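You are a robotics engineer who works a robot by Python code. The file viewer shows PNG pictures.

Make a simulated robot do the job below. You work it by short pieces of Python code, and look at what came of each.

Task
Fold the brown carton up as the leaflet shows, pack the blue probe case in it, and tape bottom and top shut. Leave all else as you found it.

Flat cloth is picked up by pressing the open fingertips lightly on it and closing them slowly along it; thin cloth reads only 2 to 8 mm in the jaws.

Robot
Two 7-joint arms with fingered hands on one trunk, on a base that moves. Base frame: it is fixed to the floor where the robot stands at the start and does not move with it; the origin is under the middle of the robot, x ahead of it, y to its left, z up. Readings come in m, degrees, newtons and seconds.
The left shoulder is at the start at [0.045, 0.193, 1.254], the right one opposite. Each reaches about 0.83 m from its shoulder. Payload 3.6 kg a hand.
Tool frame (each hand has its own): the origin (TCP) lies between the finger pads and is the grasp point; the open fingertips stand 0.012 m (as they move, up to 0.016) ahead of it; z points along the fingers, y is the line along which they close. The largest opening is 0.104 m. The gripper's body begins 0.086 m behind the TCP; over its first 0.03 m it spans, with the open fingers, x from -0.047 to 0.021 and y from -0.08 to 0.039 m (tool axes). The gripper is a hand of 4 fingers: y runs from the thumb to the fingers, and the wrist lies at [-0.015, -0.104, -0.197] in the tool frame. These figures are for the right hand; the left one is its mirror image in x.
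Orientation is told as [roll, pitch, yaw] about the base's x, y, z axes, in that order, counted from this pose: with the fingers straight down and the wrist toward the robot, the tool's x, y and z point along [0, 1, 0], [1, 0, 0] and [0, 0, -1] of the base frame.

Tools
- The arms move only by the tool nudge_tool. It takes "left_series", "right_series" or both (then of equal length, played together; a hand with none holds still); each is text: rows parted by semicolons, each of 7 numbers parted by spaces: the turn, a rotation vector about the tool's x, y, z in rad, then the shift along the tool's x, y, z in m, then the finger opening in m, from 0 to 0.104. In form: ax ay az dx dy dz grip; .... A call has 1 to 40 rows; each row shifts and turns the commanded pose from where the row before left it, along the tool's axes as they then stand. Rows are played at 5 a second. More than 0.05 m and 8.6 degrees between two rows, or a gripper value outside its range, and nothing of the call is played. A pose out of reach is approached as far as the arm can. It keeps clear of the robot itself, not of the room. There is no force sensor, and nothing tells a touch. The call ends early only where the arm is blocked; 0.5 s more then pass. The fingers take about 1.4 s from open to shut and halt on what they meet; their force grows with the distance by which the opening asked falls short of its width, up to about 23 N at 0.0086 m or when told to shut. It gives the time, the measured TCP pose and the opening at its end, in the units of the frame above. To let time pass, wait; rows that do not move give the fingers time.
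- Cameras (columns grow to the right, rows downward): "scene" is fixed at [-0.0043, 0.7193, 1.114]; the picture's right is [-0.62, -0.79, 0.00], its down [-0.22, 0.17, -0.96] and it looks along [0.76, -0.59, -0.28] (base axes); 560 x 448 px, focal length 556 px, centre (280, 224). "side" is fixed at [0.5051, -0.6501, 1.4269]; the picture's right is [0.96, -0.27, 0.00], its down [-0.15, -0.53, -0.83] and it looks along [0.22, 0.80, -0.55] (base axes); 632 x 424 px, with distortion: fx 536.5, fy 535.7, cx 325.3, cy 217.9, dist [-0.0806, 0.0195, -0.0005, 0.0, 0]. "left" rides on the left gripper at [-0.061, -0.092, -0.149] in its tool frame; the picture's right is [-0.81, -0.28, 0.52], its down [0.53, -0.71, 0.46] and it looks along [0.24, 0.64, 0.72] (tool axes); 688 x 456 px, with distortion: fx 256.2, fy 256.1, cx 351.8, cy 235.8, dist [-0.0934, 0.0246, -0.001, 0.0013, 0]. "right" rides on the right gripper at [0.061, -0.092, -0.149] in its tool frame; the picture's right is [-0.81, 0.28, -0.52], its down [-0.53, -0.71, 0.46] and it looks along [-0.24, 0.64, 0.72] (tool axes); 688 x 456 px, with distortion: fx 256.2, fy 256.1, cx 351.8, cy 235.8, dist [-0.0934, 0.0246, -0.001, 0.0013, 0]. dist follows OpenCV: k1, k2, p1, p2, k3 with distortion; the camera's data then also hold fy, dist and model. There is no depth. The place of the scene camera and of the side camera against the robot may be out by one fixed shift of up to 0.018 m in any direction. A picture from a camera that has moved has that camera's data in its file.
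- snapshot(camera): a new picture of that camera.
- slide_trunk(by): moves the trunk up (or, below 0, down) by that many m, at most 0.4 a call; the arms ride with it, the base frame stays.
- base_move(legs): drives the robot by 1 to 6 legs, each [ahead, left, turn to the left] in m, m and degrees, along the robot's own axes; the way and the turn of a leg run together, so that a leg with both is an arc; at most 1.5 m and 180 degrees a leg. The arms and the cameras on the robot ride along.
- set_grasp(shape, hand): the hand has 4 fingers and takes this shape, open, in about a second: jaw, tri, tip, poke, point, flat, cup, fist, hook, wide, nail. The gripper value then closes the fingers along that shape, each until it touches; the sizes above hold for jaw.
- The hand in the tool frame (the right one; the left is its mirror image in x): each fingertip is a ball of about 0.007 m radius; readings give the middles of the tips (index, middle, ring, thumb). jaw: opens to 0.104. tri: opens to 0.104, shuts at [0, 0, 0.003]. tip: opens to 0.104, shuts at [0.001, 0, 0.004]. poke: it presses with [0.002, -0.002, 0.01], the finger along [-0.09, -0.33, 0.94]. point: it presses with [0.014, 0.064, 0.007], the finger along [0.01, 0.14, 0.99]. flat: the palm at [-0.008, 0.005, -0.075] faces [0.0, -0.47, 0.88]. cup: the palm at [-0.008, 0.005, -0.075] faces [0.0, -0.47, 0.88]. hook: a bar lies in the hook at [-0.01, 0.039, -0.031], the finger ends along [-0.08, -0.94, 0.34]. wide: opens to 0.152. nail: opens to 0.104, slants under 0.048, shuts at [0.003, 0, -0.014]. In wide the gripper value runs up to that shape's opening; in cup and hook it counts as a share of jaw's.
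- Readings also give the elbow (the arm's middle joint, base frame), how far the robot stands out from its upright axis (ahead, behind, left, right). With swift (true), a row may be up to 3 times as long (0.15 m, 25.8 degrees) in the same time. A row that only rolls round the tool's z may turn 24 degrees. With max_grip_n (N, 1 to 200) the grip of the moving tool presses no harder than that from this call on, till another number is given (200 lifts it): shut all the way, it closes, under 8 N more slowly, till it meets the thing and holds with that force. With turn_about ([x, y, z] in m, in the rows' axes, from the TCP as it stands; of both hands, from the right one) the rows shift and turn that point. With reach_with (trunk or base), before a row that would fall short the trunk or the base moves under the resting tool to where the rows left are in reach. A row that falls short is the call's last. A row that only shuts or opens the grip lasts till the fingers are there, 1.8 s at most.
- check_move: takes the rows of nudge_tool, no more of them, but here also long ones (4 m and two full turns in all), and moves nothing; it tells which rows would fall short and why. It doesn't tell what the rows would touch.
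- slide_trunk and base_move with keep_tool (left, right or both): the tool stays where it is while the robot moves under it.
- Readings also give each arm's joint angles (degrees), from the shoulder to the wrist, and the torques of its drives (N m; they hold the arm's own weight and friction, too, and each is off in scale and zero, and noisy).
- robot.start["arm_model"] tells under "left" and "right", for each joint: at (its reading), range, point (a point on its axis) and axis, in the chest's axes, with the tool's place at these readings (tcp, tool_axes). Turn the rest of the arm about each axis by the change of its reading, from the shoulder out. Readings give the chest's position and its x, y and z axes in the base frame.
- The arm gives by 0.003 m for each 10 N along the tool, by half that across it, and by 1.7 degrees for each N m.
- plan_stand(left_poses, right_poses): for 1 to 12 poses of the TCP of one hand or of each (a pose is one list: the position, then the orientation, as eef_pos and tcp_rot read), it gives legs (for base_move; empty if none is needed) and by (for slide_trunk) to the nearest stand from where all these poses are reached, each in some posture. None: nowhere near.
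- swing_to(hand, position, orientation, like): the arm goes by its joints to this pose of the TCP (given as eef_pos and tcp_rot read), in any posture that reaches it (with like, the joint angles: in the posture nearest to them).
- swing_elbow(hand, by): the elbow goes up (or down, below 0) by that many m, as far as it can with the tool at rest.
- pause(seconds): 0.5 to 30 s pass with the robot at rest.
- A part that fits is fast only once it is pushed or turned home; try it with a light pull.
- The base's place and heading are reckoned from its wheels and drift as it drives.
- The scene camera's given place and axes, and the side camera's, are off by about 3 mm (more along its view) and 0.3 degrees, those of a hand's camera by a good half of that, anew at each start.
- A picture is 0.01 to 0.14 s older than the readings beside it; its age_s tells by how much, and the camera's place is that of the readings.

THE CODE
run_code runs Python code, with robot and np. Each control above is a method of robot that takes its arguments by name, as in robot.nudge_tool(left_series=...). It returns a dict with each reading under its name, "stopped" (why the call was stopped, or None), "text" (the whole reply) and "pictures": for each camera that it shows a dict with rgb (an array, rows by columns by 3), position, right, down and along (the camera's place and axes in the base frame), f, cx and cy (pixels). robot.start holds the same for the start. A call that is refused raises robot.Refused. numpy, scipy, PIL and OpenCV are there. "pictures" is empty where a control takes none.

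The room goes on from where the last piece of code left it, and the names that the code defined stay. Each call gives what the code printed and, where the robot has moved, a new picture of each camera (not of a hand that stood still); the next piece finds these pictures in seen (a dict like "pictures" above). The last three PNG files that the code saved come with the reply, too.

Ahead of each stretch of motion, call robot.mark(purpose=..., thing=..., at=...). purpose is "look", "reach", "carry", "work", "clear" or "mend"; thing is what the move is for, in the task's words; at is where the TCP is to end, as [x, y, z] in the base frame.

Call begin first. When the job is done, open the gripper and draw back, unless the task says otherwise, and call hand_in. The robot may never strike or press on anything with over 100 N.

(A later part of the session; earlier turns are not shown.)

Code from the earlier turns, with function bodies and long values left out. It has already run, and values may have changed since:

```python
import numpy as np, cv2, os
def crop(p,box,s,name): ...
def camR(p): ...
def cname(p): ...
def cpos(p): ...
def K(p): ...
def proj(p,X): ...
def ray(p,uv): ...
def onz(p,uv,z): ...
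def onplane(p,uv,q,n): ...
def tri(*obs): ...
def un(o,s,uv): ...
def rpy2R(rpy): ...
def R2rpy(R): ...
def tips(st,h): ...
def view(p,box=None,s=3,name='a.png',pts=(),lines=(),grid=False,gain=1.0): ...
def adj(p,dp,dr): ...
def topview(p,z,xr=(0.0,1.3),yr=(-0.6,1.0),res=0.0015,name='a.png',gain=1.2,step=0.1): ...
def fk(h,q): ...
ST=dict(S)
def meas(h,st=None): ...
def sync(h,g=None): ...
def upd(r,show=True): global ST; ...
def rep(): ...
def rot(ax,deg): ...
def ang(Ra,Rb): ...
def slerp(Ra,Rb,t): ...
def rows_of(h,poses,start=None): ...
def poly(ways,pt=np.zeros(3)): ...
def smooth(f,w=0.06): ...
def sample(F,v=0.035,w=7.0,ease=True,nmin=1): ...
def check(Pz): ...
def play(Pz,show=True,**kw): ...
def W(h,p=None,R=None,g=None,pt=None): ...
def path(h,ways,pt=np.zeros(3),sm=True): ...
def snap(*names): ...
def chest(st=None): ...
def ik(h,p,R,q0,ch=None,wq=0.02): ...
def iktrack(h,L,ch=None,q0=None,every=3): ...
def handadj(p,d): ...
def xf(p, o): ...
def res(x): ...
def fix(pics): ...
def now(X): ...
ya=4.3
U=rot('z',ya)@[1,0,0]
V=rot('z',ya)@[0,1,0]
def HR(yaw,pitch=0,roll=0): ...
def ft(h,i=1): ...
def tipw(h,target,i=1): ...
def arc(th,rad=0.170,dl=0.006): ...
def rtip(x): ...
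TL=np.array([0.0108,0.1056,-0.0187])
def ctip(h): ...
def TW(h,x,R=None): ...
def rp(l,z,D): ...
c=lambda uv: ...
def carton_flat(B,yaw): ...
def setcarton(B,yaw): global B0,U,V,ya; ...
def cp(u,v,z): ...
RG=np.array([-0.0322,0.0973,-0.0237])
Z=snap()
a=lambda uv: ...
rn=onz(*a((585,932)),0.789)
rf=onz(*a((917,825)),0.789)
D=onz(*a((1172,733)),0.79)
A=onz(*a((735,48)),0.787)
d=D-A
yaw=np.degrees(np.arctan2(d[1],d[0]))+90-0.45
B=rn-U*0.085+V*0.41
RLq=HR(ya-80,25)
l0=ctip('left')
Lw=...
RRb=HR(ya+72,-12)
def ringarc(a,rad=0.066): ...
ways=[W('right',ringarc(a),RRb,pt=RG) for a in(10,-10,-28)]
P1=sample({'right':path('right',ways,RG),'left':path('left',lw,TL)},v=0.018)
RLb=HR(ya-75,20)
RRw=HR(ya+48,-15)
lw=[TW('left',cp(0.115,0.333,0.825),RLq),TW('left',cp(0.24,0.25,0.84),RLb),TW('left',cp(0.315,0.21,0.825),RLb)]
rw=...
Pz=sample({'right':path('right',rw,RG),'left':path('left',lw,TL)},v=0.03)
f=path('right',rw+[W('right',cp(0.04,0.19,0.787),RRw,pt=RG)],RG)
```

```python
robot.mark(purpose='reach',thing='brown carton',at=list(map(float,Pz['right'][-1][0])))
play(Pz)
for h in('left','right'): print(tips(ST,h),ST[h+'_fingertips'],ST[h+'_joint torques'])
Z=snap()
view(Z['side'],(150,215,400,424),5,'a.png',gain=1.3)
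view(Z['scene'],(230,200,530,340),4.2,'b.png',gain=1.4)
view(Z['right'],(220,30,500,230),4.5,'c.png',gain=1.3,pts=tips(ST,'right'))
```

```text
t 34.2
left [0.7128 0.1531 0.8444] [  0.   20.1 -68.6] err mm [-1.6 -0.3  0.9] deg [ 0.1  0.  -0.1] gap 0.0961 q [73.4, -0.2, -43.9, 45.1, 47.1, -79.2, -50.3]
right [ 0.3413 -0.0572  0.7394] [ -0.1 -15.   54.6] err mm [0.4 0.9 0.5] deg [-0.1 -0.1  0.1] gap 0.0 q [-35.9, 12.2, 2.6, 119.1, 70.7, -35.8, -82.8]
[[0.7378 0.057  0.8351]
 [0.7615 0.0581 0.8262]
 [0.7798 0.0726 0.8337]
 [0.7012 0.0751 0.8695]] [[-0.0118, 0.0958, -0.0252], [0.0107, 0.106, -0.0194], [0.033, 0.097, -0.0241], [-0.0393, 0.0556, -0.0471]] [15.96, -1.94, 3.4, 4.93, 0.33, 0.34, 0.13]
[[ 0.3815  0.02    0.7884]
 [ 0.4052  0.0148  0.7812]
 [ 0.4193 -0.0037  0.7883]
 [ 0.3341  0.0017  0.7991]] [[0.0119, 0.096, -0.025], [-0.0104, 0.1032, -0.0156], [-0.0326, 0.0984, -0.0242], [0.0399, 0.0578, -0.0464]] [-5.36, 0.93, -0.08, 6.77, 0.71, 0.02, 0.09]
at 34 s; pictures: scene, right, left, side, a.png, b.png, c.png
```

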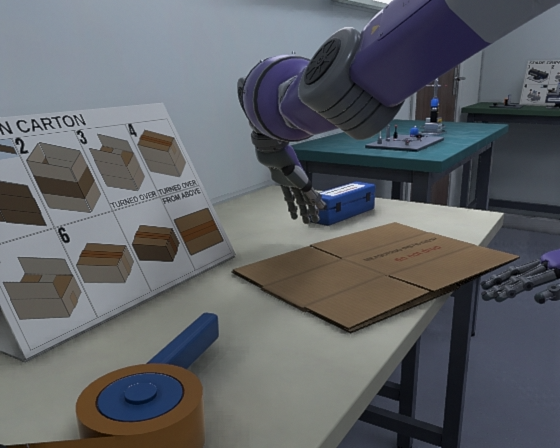

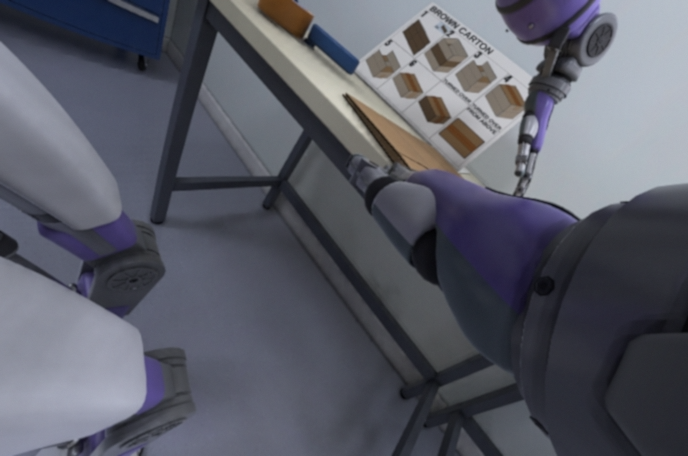

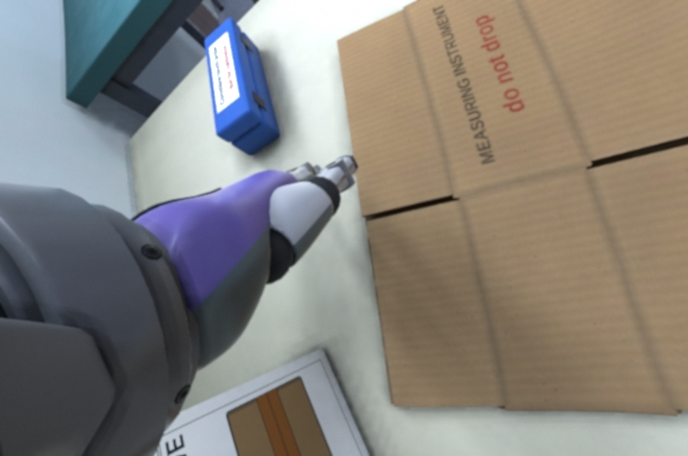

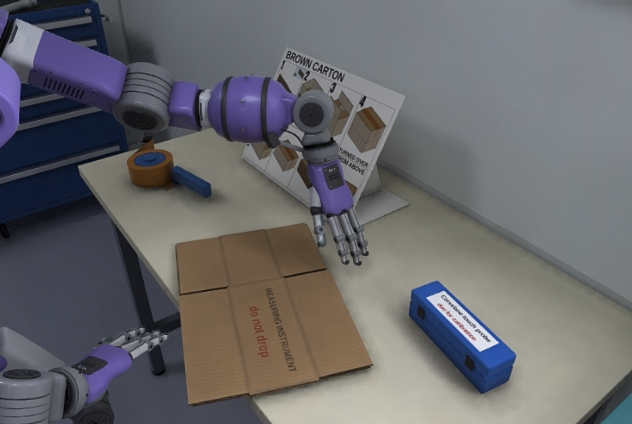

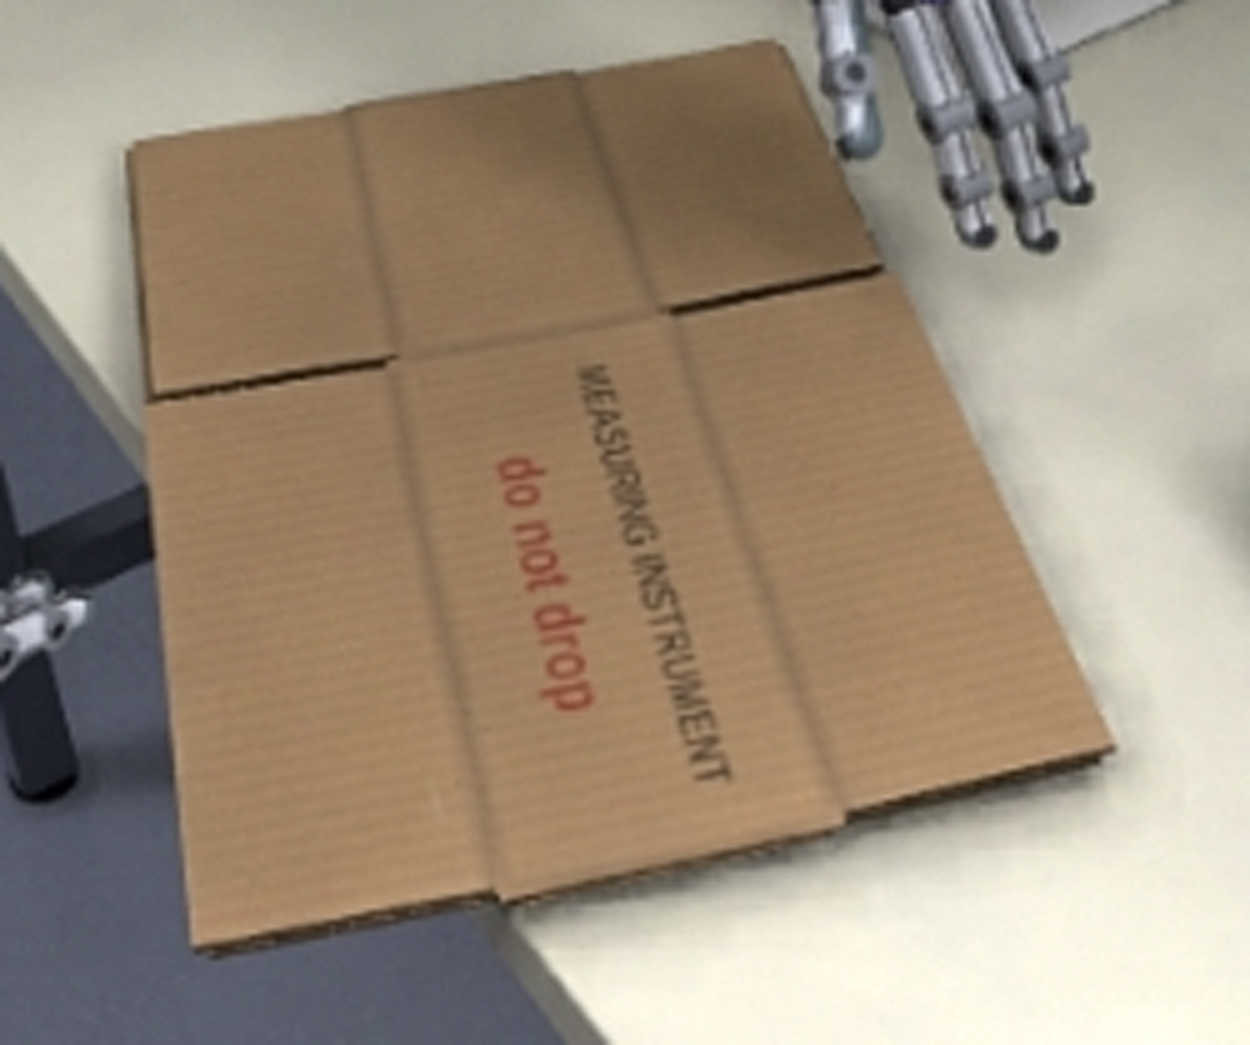

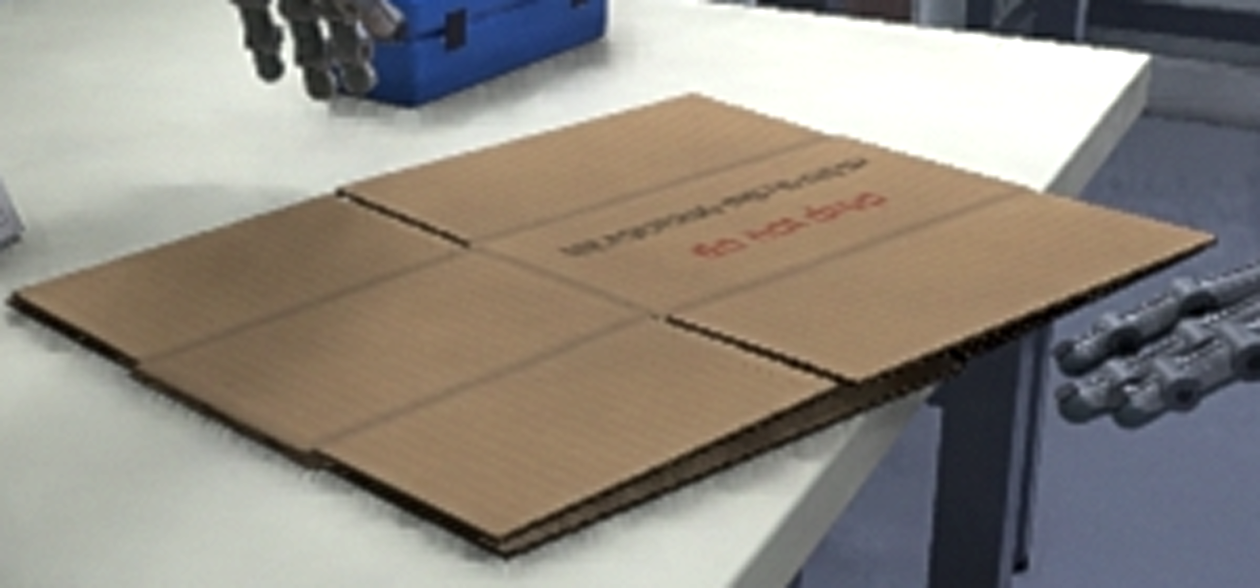

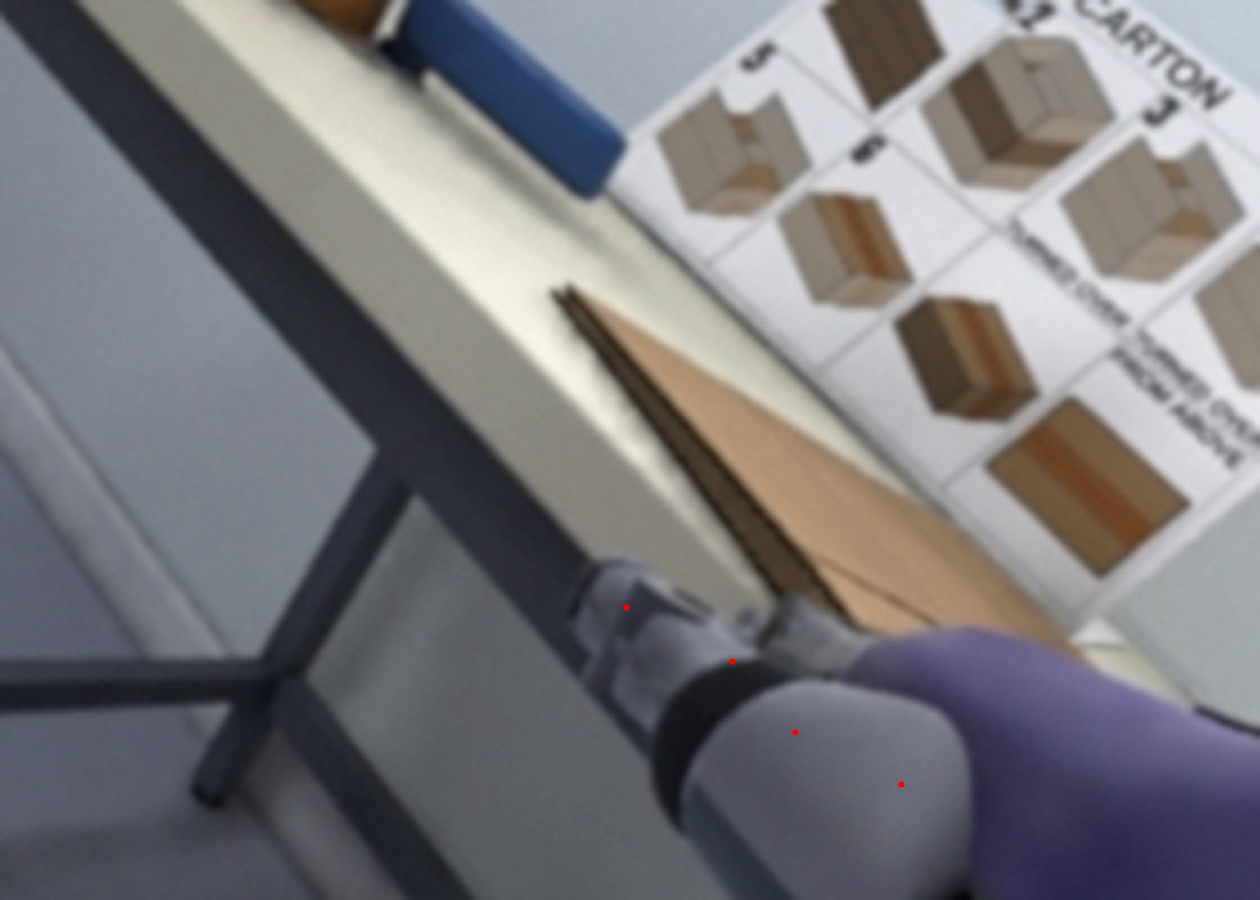

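```python
a=lambda uv:(Z['side'],un((150,215),5,uv));b=lambda uv:(Z['scene'],un((230,200),4.2,uv));l=lambda uv:(Z['left'],np.array(uv,float))
M={}
for k,o in dict(A=[a((775,40)),b((12,296)),l((392.5,404))],B=[a((133,143)),b((498,541))],C=[a((192,947)),b((1217,238))],D=[a((1115,747)),b((694,93)),l((337.5,41))],sfi=[a((667,311)),b((469,245)),l((458,198))],sni=[a((392,357)),b((663,318)),l((588,167))],sno=[a((147,403)),b((861,381))],sfo=[a((892,272)),b((338,188)),l((363,215))]).items():
    M[k],e=tri(*o);print(k,M[k],e)
view(Z['scene'],(400,265,500,325),12,'a.png',gain=1.8,pts=list(tips(ST,'right'))+[M['sno']-[0,0,z] for z in(0,0.005,0.01,0.015)])
view(Z['right'],(335,85,425,175),12,'b.png',gain=1.5,pts=[M['sno']-[0,0,z] for z in(0,0.005,0.01,0.015)])
```

```text
A [0.7122 0.2553 0.7883] [array([0.9, 0.5]), array([ 0.9, -0.2]), array([1.5, 3.2])]
B [0.4472 0.2538 0.7872] [array([ 0.2, -0.2]), array([0.4, 0.3])]
C [ 0.449  -0.1501  0.7966] [array([-0.4,  0.3]), array([-0.4, -0.1])]
D [ 0.7203 -0.1463  0.797 ] [array([-0.5,  0.2]), array([-0.2,  0.2]), array([-0.6, -0.6])]
sfi [0.6312 0.0892 0.795 ] [array([-0.3, -0.1]), array([0.6, 0. ]), array([-1.2,  0.9])]
sni [0.5325 0.0874 0.7942] [array([0.1, 0.7]), array([-0.7, -0.5]), array([ 1.9, -0.3])]
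sno [0.4463 0.083  0.7962] [array([-0.5,  0.4]), array([-0.6, -0.4])]
sfo [0.7155 0.0862 0.7974] [array([0.3, 0.1]), array([ 0.6, -0.3]), array([0.1, 1.3])]
at 34 s; pictures: a.png, b.png
```

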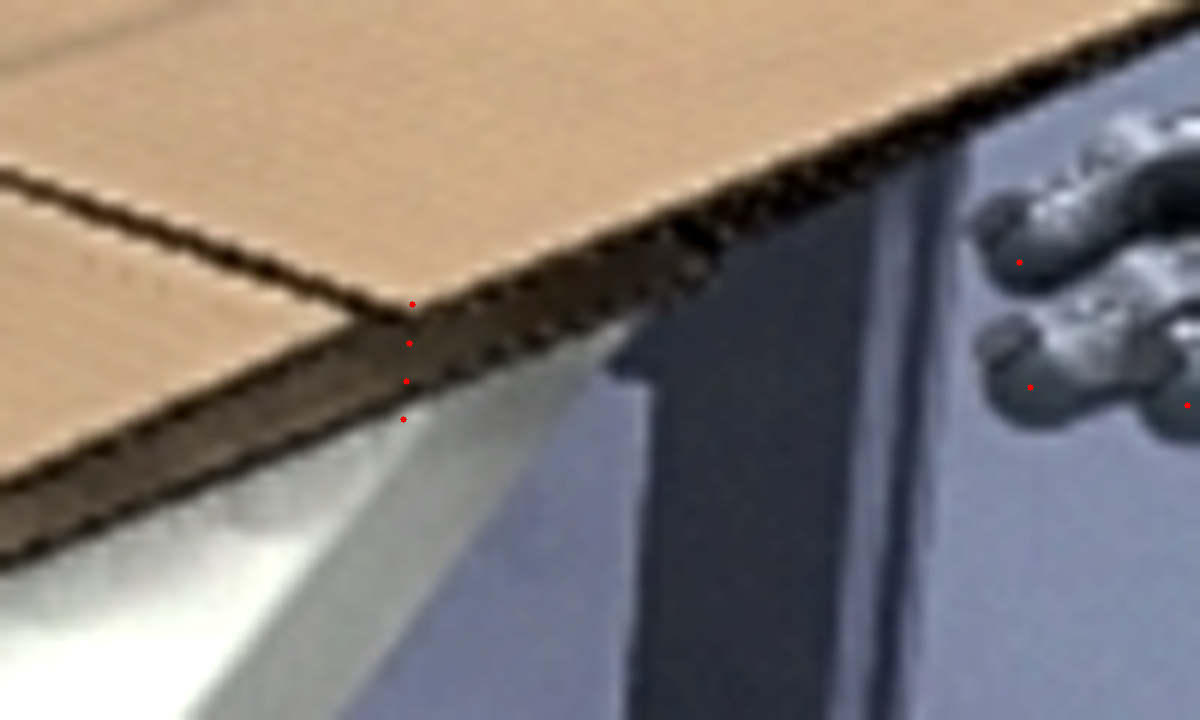

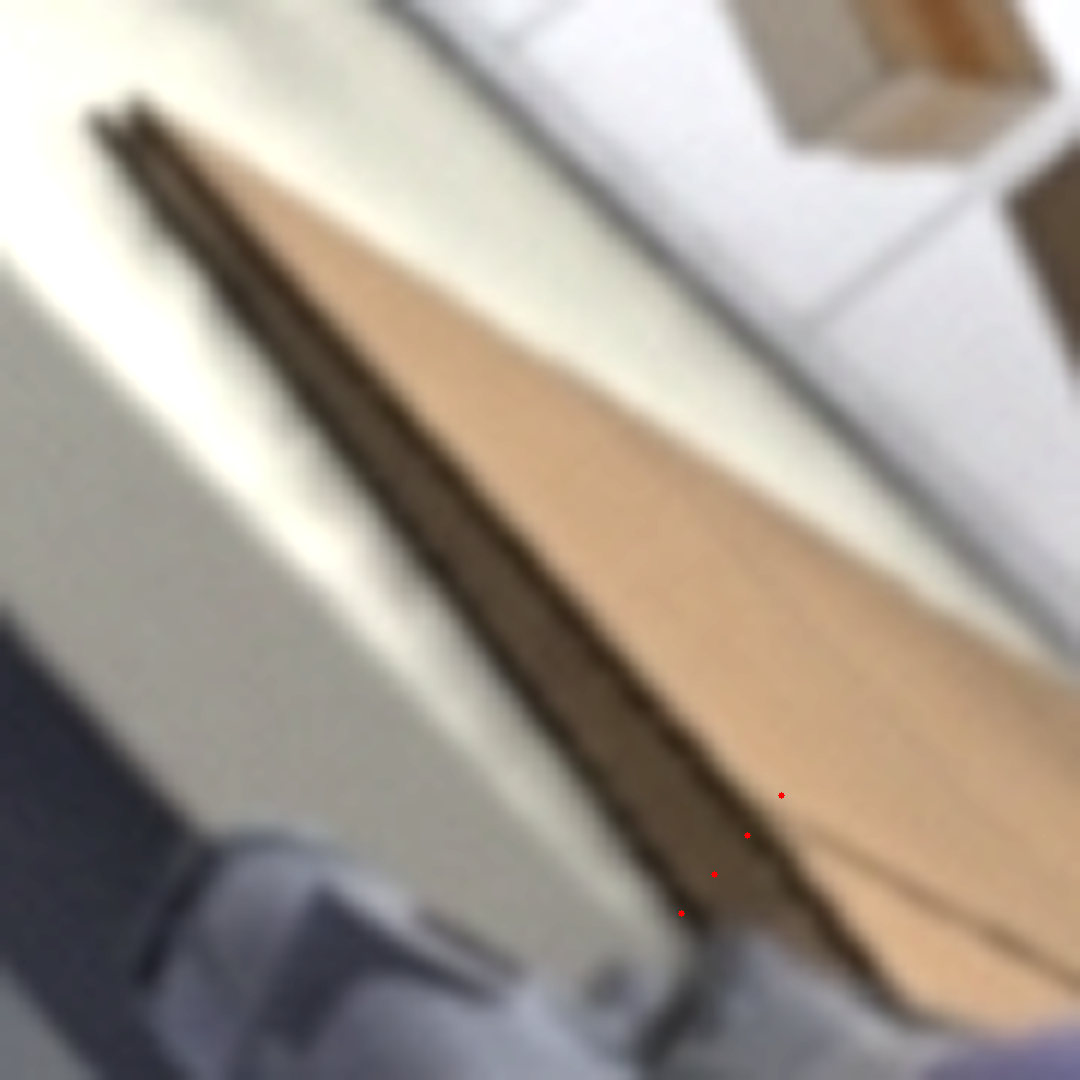

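```python
setcarton((0.4455,0.2565),0.6)
print(cp(0,0.407,0.79),cp(0.27,0.407,0.79),cp(0,0.173,0.79),cp(0.27,0.173,0.79))
LI=np.array([-0.0118,0.0958,-0.0248])
def fdir(R): return R@np.array([0,0.88,0.47])
RLb=rot([0.25,-0.97,0],-0)@HR(-72,20);RLb=rot(fdir(RLb),12)@RLb
print('left tips rel index',(np.array(ST['left_fingertips'])-LI)@RLb.T)
RRw=HR(50,-15);RRw=rot(fdir(RRw),10)@RRw
RG=np.array(ST['right_fingertips'][2])
print('right tips rel ring',(np.array(ST['right_fingertips'])-RG)@RRw.T)
lw=[W('left',cp(0.288,0.205,0.805),RLb,pt=LI),W('left',cp(0.284,0.205,0.7915),RLb,pt=LI),W('left',cp(0.2775,0.205,0.7915),RLb,pt=LI)]
rw=[W('right',cp(-0.022,0.235,0.7875),RRw,pt=RG),W('right',cp(-0.015,0.228,0.7875),RRw,pt=RG),W('right',cp(-0.009,0.222,0.7875),RRw,pt=RG)]
Pz=sample({'right':path('right',rw,RG,False),'left':path('left',lw,LI,False)},v=0.015,w=5)
check(Pz)
```

```text
[ 0.4498 -0.1505  0.79  ] [ 0.7197 -0.1477  0.79  ] [0.4473 0.0835 0.79  ] [0.7173 0.0863 0.79  ]
left tips rel index [[-0.     -0.0001  0.0004]
 [ 0.0244 -0.0039 -0.0054]
 [ 0.0441  0.0061  0.0052]
 [-0.0364  0.0244  0.0309]]
right tips rel ring [[-0.0341  0.0276  0.0077]
 [-0.0125  0.0206 -0.0032]
 [ 0.      0.      0.    ]
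 [-0.0817  0.0136  0.0232]]
6 rows; check: every row is in reach
left fingertips at the last pose, as now bent (base frame): [[0.724, 0.053, 0.791], [0.749, 0.05, 0.786], [0.768, 0.06, 0.796], [0.687, 0.078, 0.822]]
right fingertips at the last pose, as now bent (base frame): [[0.404, 0.063, 0.796], [0.425, 0.056, 0.784], [0.437, 0.035, 0.788], [0.355, 0.048, 0.811]]
at 34 s; pictures: scene, side
```

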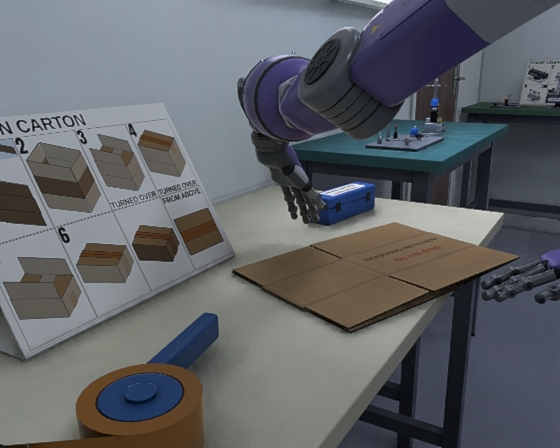

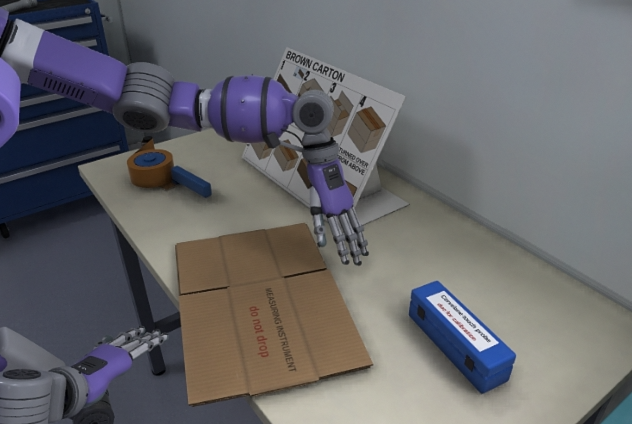

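```python
RRw=HR(50,-15);RRw=rot(fdir(RRw),17)@RRw
print((np.array(ST['right_fingertips'])-RG)@RRw.T)
rw=[W('right',cp(-0.022,0.235,0.7878),RRw,pt=RG),W('right',cp(-0.015,0.230,0.7878),RRw,pt=RG),W('right',cp(-0.010,0.226,0.7878),RRw,pt=RG)]
Pz=sample({'right':path('right',rw,RG,False),'left':path('left',lw,LI,False)},v=0.015,w=5)
for u,v,z in[(-0.006,0.222,0.7878),(-0.003,0.217,0.788),(0.0,0.212,0.7885),(0.003,0.207,0.789),(0.005,0.203,0.7895)]:
    Pz['right'].append(W('right',cp(u,v,z),RRw,pt=RG));Pz['left'].append(Pz['left'][-1])
robot.mark(purpose='work',thing='brown carton',at=list(map(float,Pz['right'][-1][0])))
play(Pz)
for h in('left','right'): print(tips(ST,h),ST[h+'_fingertips'],ST[h+'_joint torques'])
Z=snap()
view(Z['side'],(120,215,400,424),4.5,'a.png',gain=1.3)
view(Z['scene'],(400,255,520,325),10,'b.png',gain=1.8,pts=list(tips(ST,'right')))
view(Z['right'],(300,60,480,200),7,'c.png',gain=1.3,pts=tips(ST,'right'))
```

```text
[[-0.0324  0.0278  0.0128]
 [-0.0121  0.0211 -0.0005]
 [ 0.      0.      0.    ]
 [-0.0788  0.0137  0.0316]]
t 37.0
left [0.7207 0.1538 0.8041] [  8.9  20.3 -77.1] err mm [0.9 0.6 0.5] deg [-0.  -0.4  0.8] gap 0.0961 q [69.6, 0.2, -47.0, 45.1, 45.2, -70.4, -62.5]
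right [0.3553 0.0223 0.7524] [ 16.8 -14.   42. ] err mm [-3.   1.8 -0.4] deg [-0.1 -0.3  0.1] gap 0.0 q [-27.7, 12.7, -8.4, 119.8, 54.2, -35.5, -47.7]
[[0.7302 0.0576 0.7916]
 [0.7509 0.0521 0.7871]
 [0.7714 0.0618 0.7976]
 [0.6905 0.079  0.8228]] [[-0.0087, 0.0943, -0.0232], [0.0099, 0.1052, -0.0195], [0.033, 0.097, -0.0241], [-0.0393, 0.0556, -0.0471]] [13.28, -2.76, 2.76, 4.52, 0.6, -0.95, -0.16]
[[0.4168 0.0833 0.8022]
 [0.4372 0.0766 0.7889]
 [0.4465 0.0564 0.7876]
 [0.3703 0.0692 0.8207]] [[0.0119, 0.096, -0.025], [-0.0104, 0.1032, -0.0156], [-0.0306, 0.0964, -0.022], [0.0399, 0.0578, -0.0464]] [-0.28, -0.83, 0.34, 9.68, 0.66, 1.72, 0.15]
at 37 s; pictures: scene, right, left, side, a.png, b.png, c.png
```

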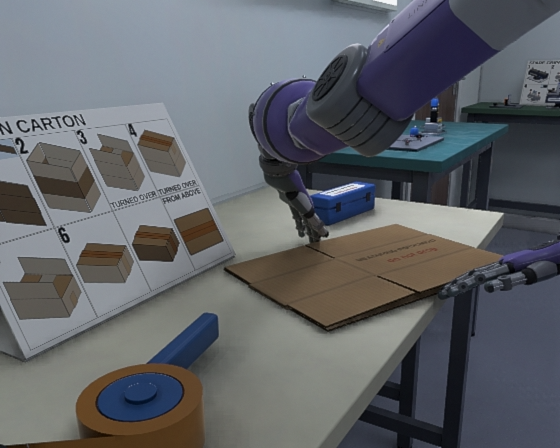

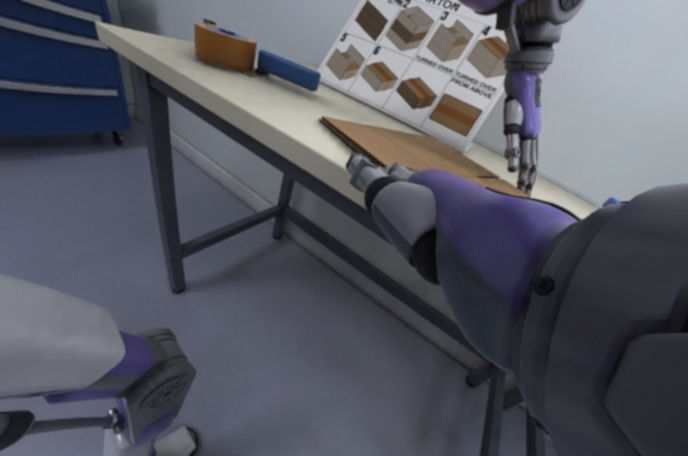

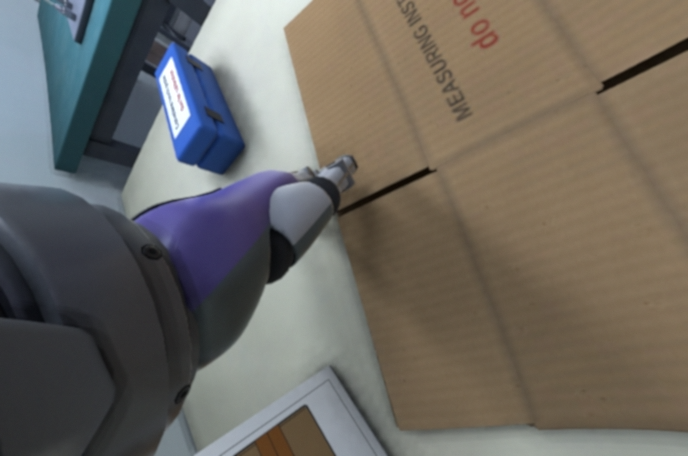

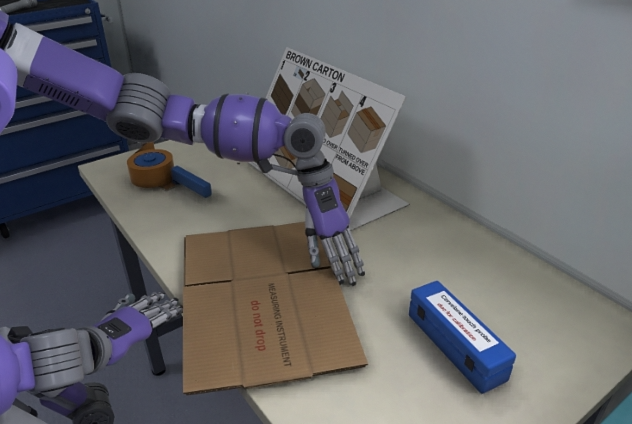

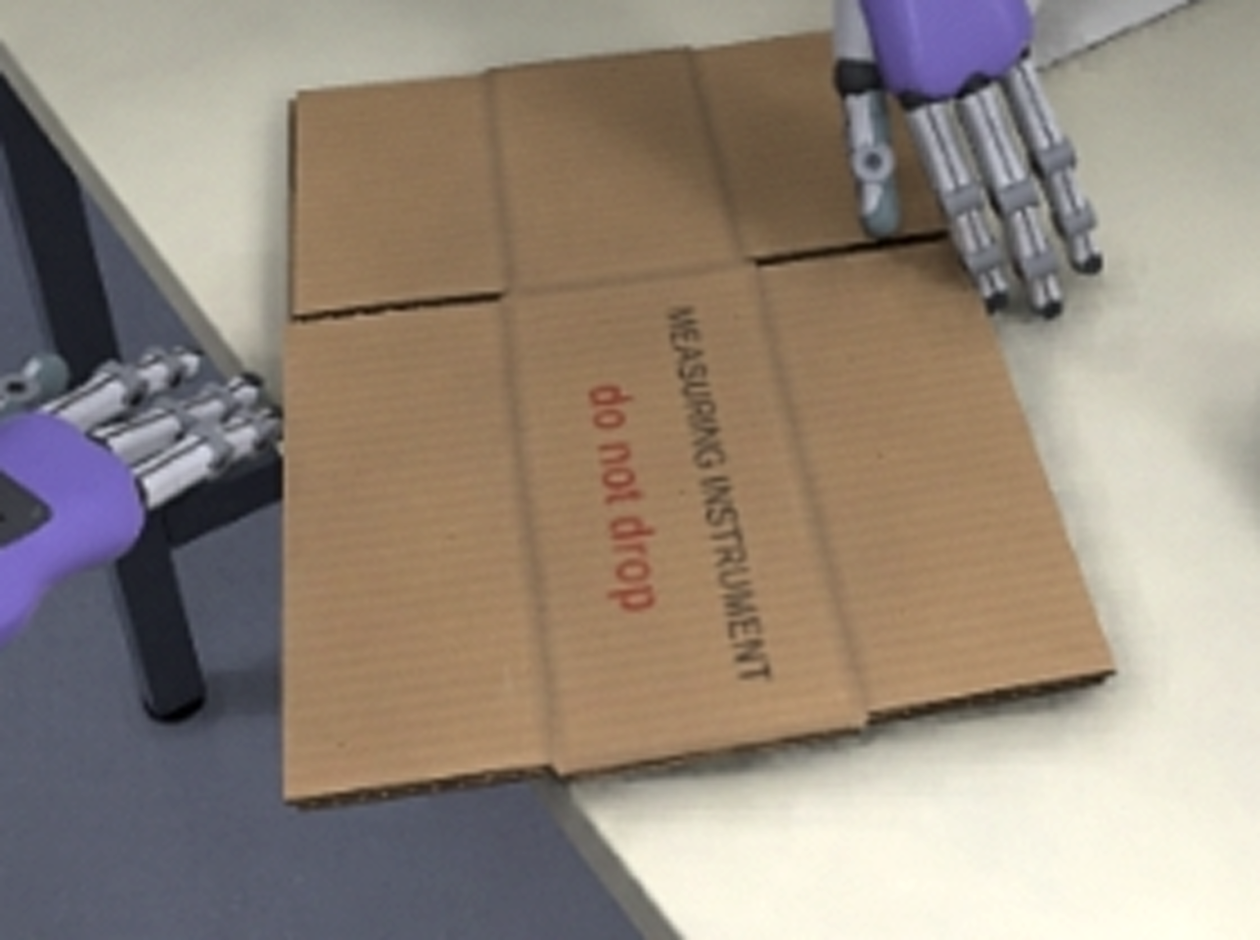

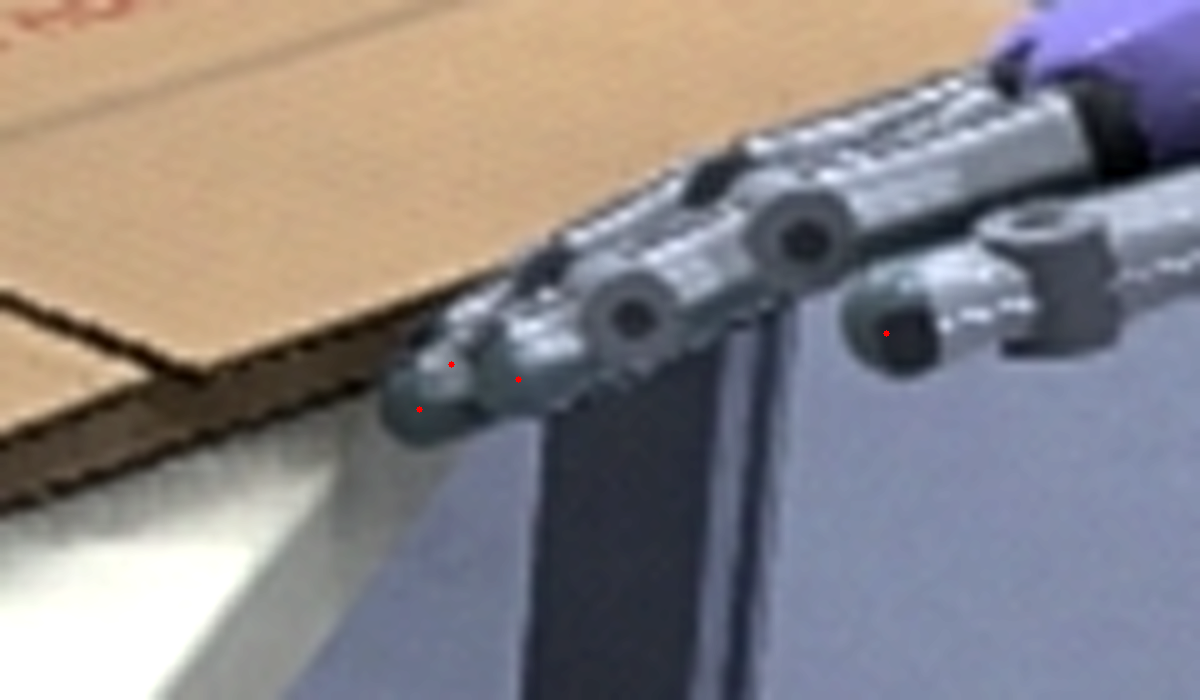

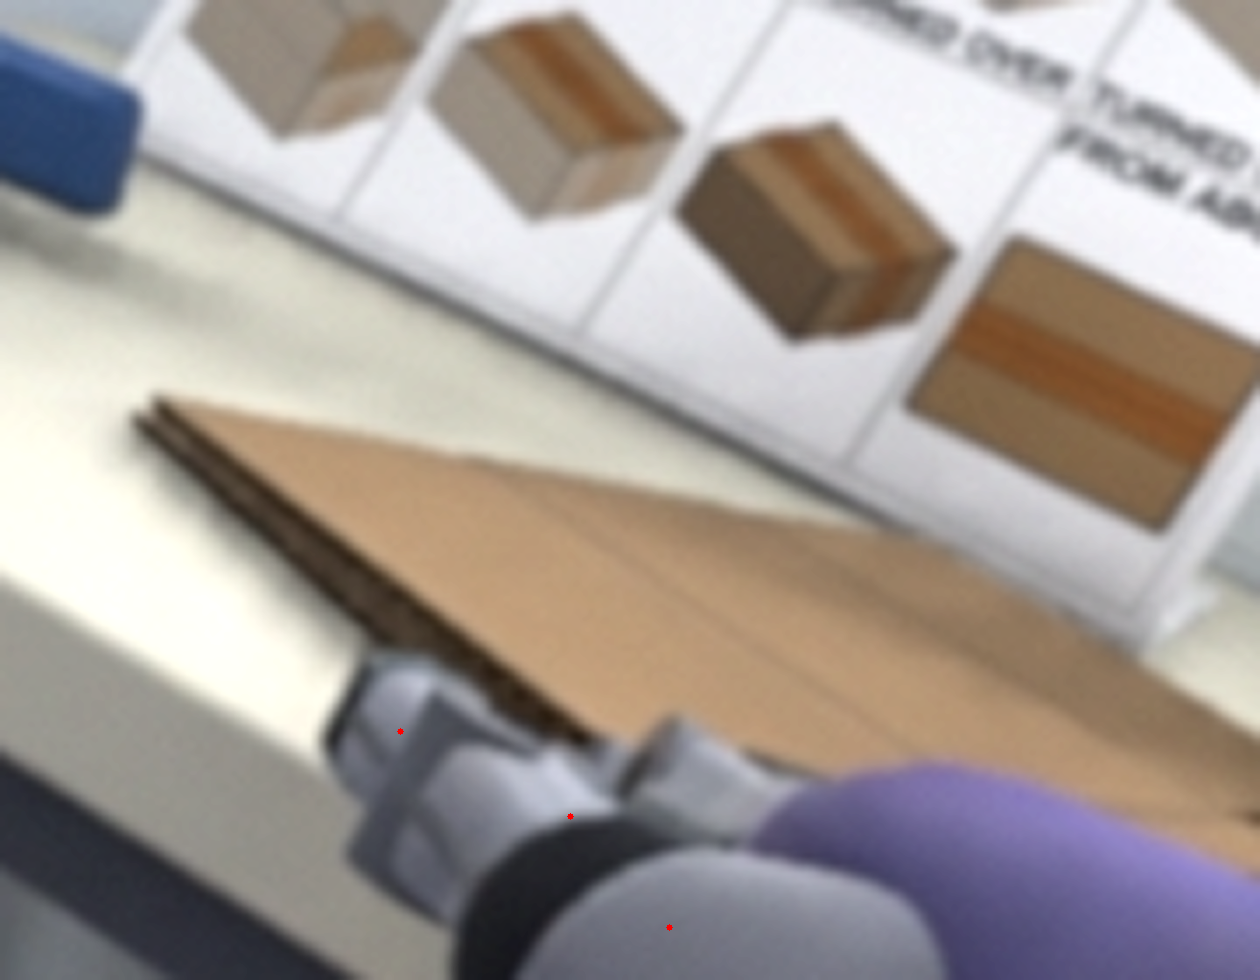

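```python
a=lambda uv:(Z['side'],un((120,215),4.5,uv))
C=onz(*a((285,800)),0.7966);D=onz(*a((1113,672)),0.797);B=onz(*a((298,92)),0.7872)
yaw=np.degrees(np.arctan2(*(B-C)[[1,0]]))-90+0.4;print(C,D,B,yaw,np.degrees(np.arctan2(*(D-C)[[1,0]])))
setcarton((0,0),yaw);setcarton(C+V*0.407,yaw);print(B0)
def uvz(x): d=np.array(x)-B0;return np.array([d@U,-d@V,d[2]])
print([uvz(t) for t in tips(ST,'right')],uvz(tips(ST,'left')[0]))
RG=np.array([-0.0322,0.0978,-0.0236])
def Rroll(r,p=-15,y=55): R=HR(y,p);return rot(fdir(R),r)@R
v0=uvz(tips(ST,'right')[2])[1]
rw=[W('right',cp(-0.018,v0,0.789),Rroll(24,-12,53),pt=RG),W('right',cp(-0.017,v0,0.7905),Rroll(30,-10),pt=RG)]
P1=sample({'right':path('right',rw,RG,False)},v=0.012,w=6)
L=[W('right',cp(-0.010,v0,0.7905),Rroll(30,-10),pt=RG),W('right',cp(-0.004,v0,0.7905),Rroll(30,-10),pt=RG)]
for t in np.linspace(0.1,1,10):
    L.append(W('right',cp(-0.004+0.008*t,v0,0.7905+0.016*min(1,1.4*t)),Rroll(30-52*t,-10-10*t),pt=RG))
Pz={'right':P1['right']+L}
check(Pz);iktrack('right',Pz['right'])
```

```text
[ 0.4438 -0.1278  0.7966] [ 0.713  -0.1438  0.797 ] [0.4668 0.2768 0.7872] -2.8645730200290758 -3.406429241083602
[0.4641 0.2787 0.    ]
[array([-0.0375,  0.1975,  0.8022]), array([-0.0167,  0.2032,  0.7889]), array([-0.0065,  0.2229,  0.7876]), array([-0.0832,  0.2139,  0.8207])] [0.2768 0.2075 0.7916]
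16 rows; check: every row is in reach
right fingertips at the last pose, as now bent (base frame): [[0.42, 0.076, 0.791], [0.445, 0.073, 0.793], [0.454, 0.056, 0.804], [0.372, 0.054, 0.788]]
right 0 [-28.  13.  -8. 120.  54. -38. -45.] err 0.0 elbow [ 0.05 -0.24  1.02] wrist [ 0.3  -0.13  0.91]
right 3 [-26.  14.  -6. 124.  55. -49. -34.] err 0.0 elbow [ 0.06 -0.24  1.02] wrist [ 0.32 -0.14  0.93]
right 6 [-25.  15.  -6. 123.  54. -48. -37.] err 0.0 elbow [ 0.07 -0.24  1.02] wrist [ 0.32 -0.14  0.93]
right 9 [-26.  16.  -9. 123.  50. -38. -49.] err 0.0 elbow [ 0.07 -0.25  1.02] wrist [ 0.31 -0.13  0.92]
right 12 [-27.  18. -12. 121.  46. -26. -60.] err 0.0 elbow [ 0.07 -0.26  1.03] wrist [ 0.29 -0.13  0.91]
right 15 [-26.  22. -17. 116.  43. -11. -69.] err 0.0 elbow [ 0.08 -0.28  1.03] wrist [ 0.28 -0.13  0.89]
at 37 s; pictures: scene, side
```

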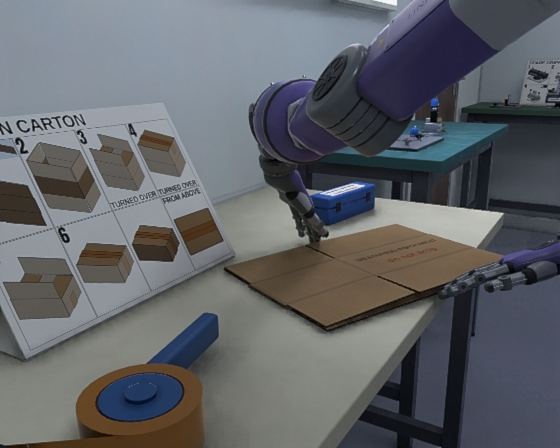

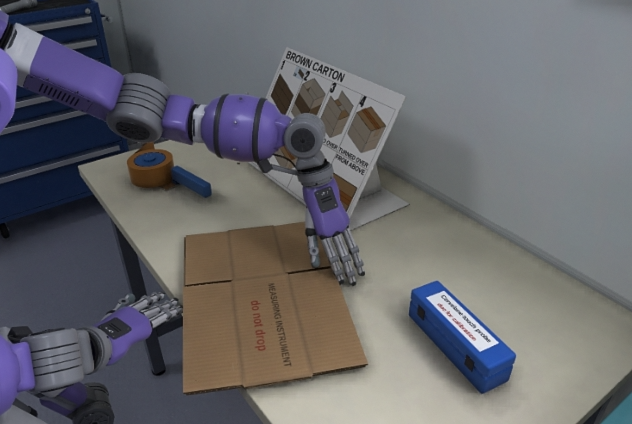

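```python
robot.mark(purpose='work',thing='brown carton',at=list(map(float,Pz['right'][-1][0])))
play(Pz)
print([uvz(t) for t in tips(ST,'right')],uvz(tips(ST,'left')[0]),ST['right_fingertips'],ST['right_joint torques'])
Z=snap()
view(Z['side'],(120,215,400,424),4.5,'a.png',gain=1.3)
view(Z['scene'],(330,225,520,335),6.5,'b.png',gain=1.8,pts=list(tips(ST,'right')))
```

```text
t 40.9
left [0.7209 0.1521 0.8048] [  8.7  20.3 -77.5] err mm [ 1.1 -1.1  1.2] deg [-0.1 -0.2  0.4] gap 0.0001 q [69.5, 0.3, -47.1, 45.3, 45.4, -70.6, -62.9]
right [ 0.4034 -0.0111  0.7428] [-23.4 -18.1  66. ] err mm [-1.  -0.2 -1. ] deg [-0.  -0.5  0.2] gap 0.0 q [-26.1, 22.3, -17.3, 116.3, 41.5, -10.2, -68.0]
[array([-0.0347,  0.2051,  0.7899]), array([-0.0102,  0.2081,  0.791 ]), array([0.004 , 0.2251, 0.8083]), array([-0.0807,  0.2291,  0.7862])] [0.2714 0.2138 0.7924] [[0.0119, 0.096, -0.025], [-0.0098, 0.1021, -0.0147], [-0.0354, 0.0973, -0.0251], [0.0399, 0.0578, -0.0464]] [-2.01, 0.1, -0.4, 8.42, 0.24, 1.27, 0.24]
at 41 s; pictures: scene, right, left, side, a.png, b.png
```

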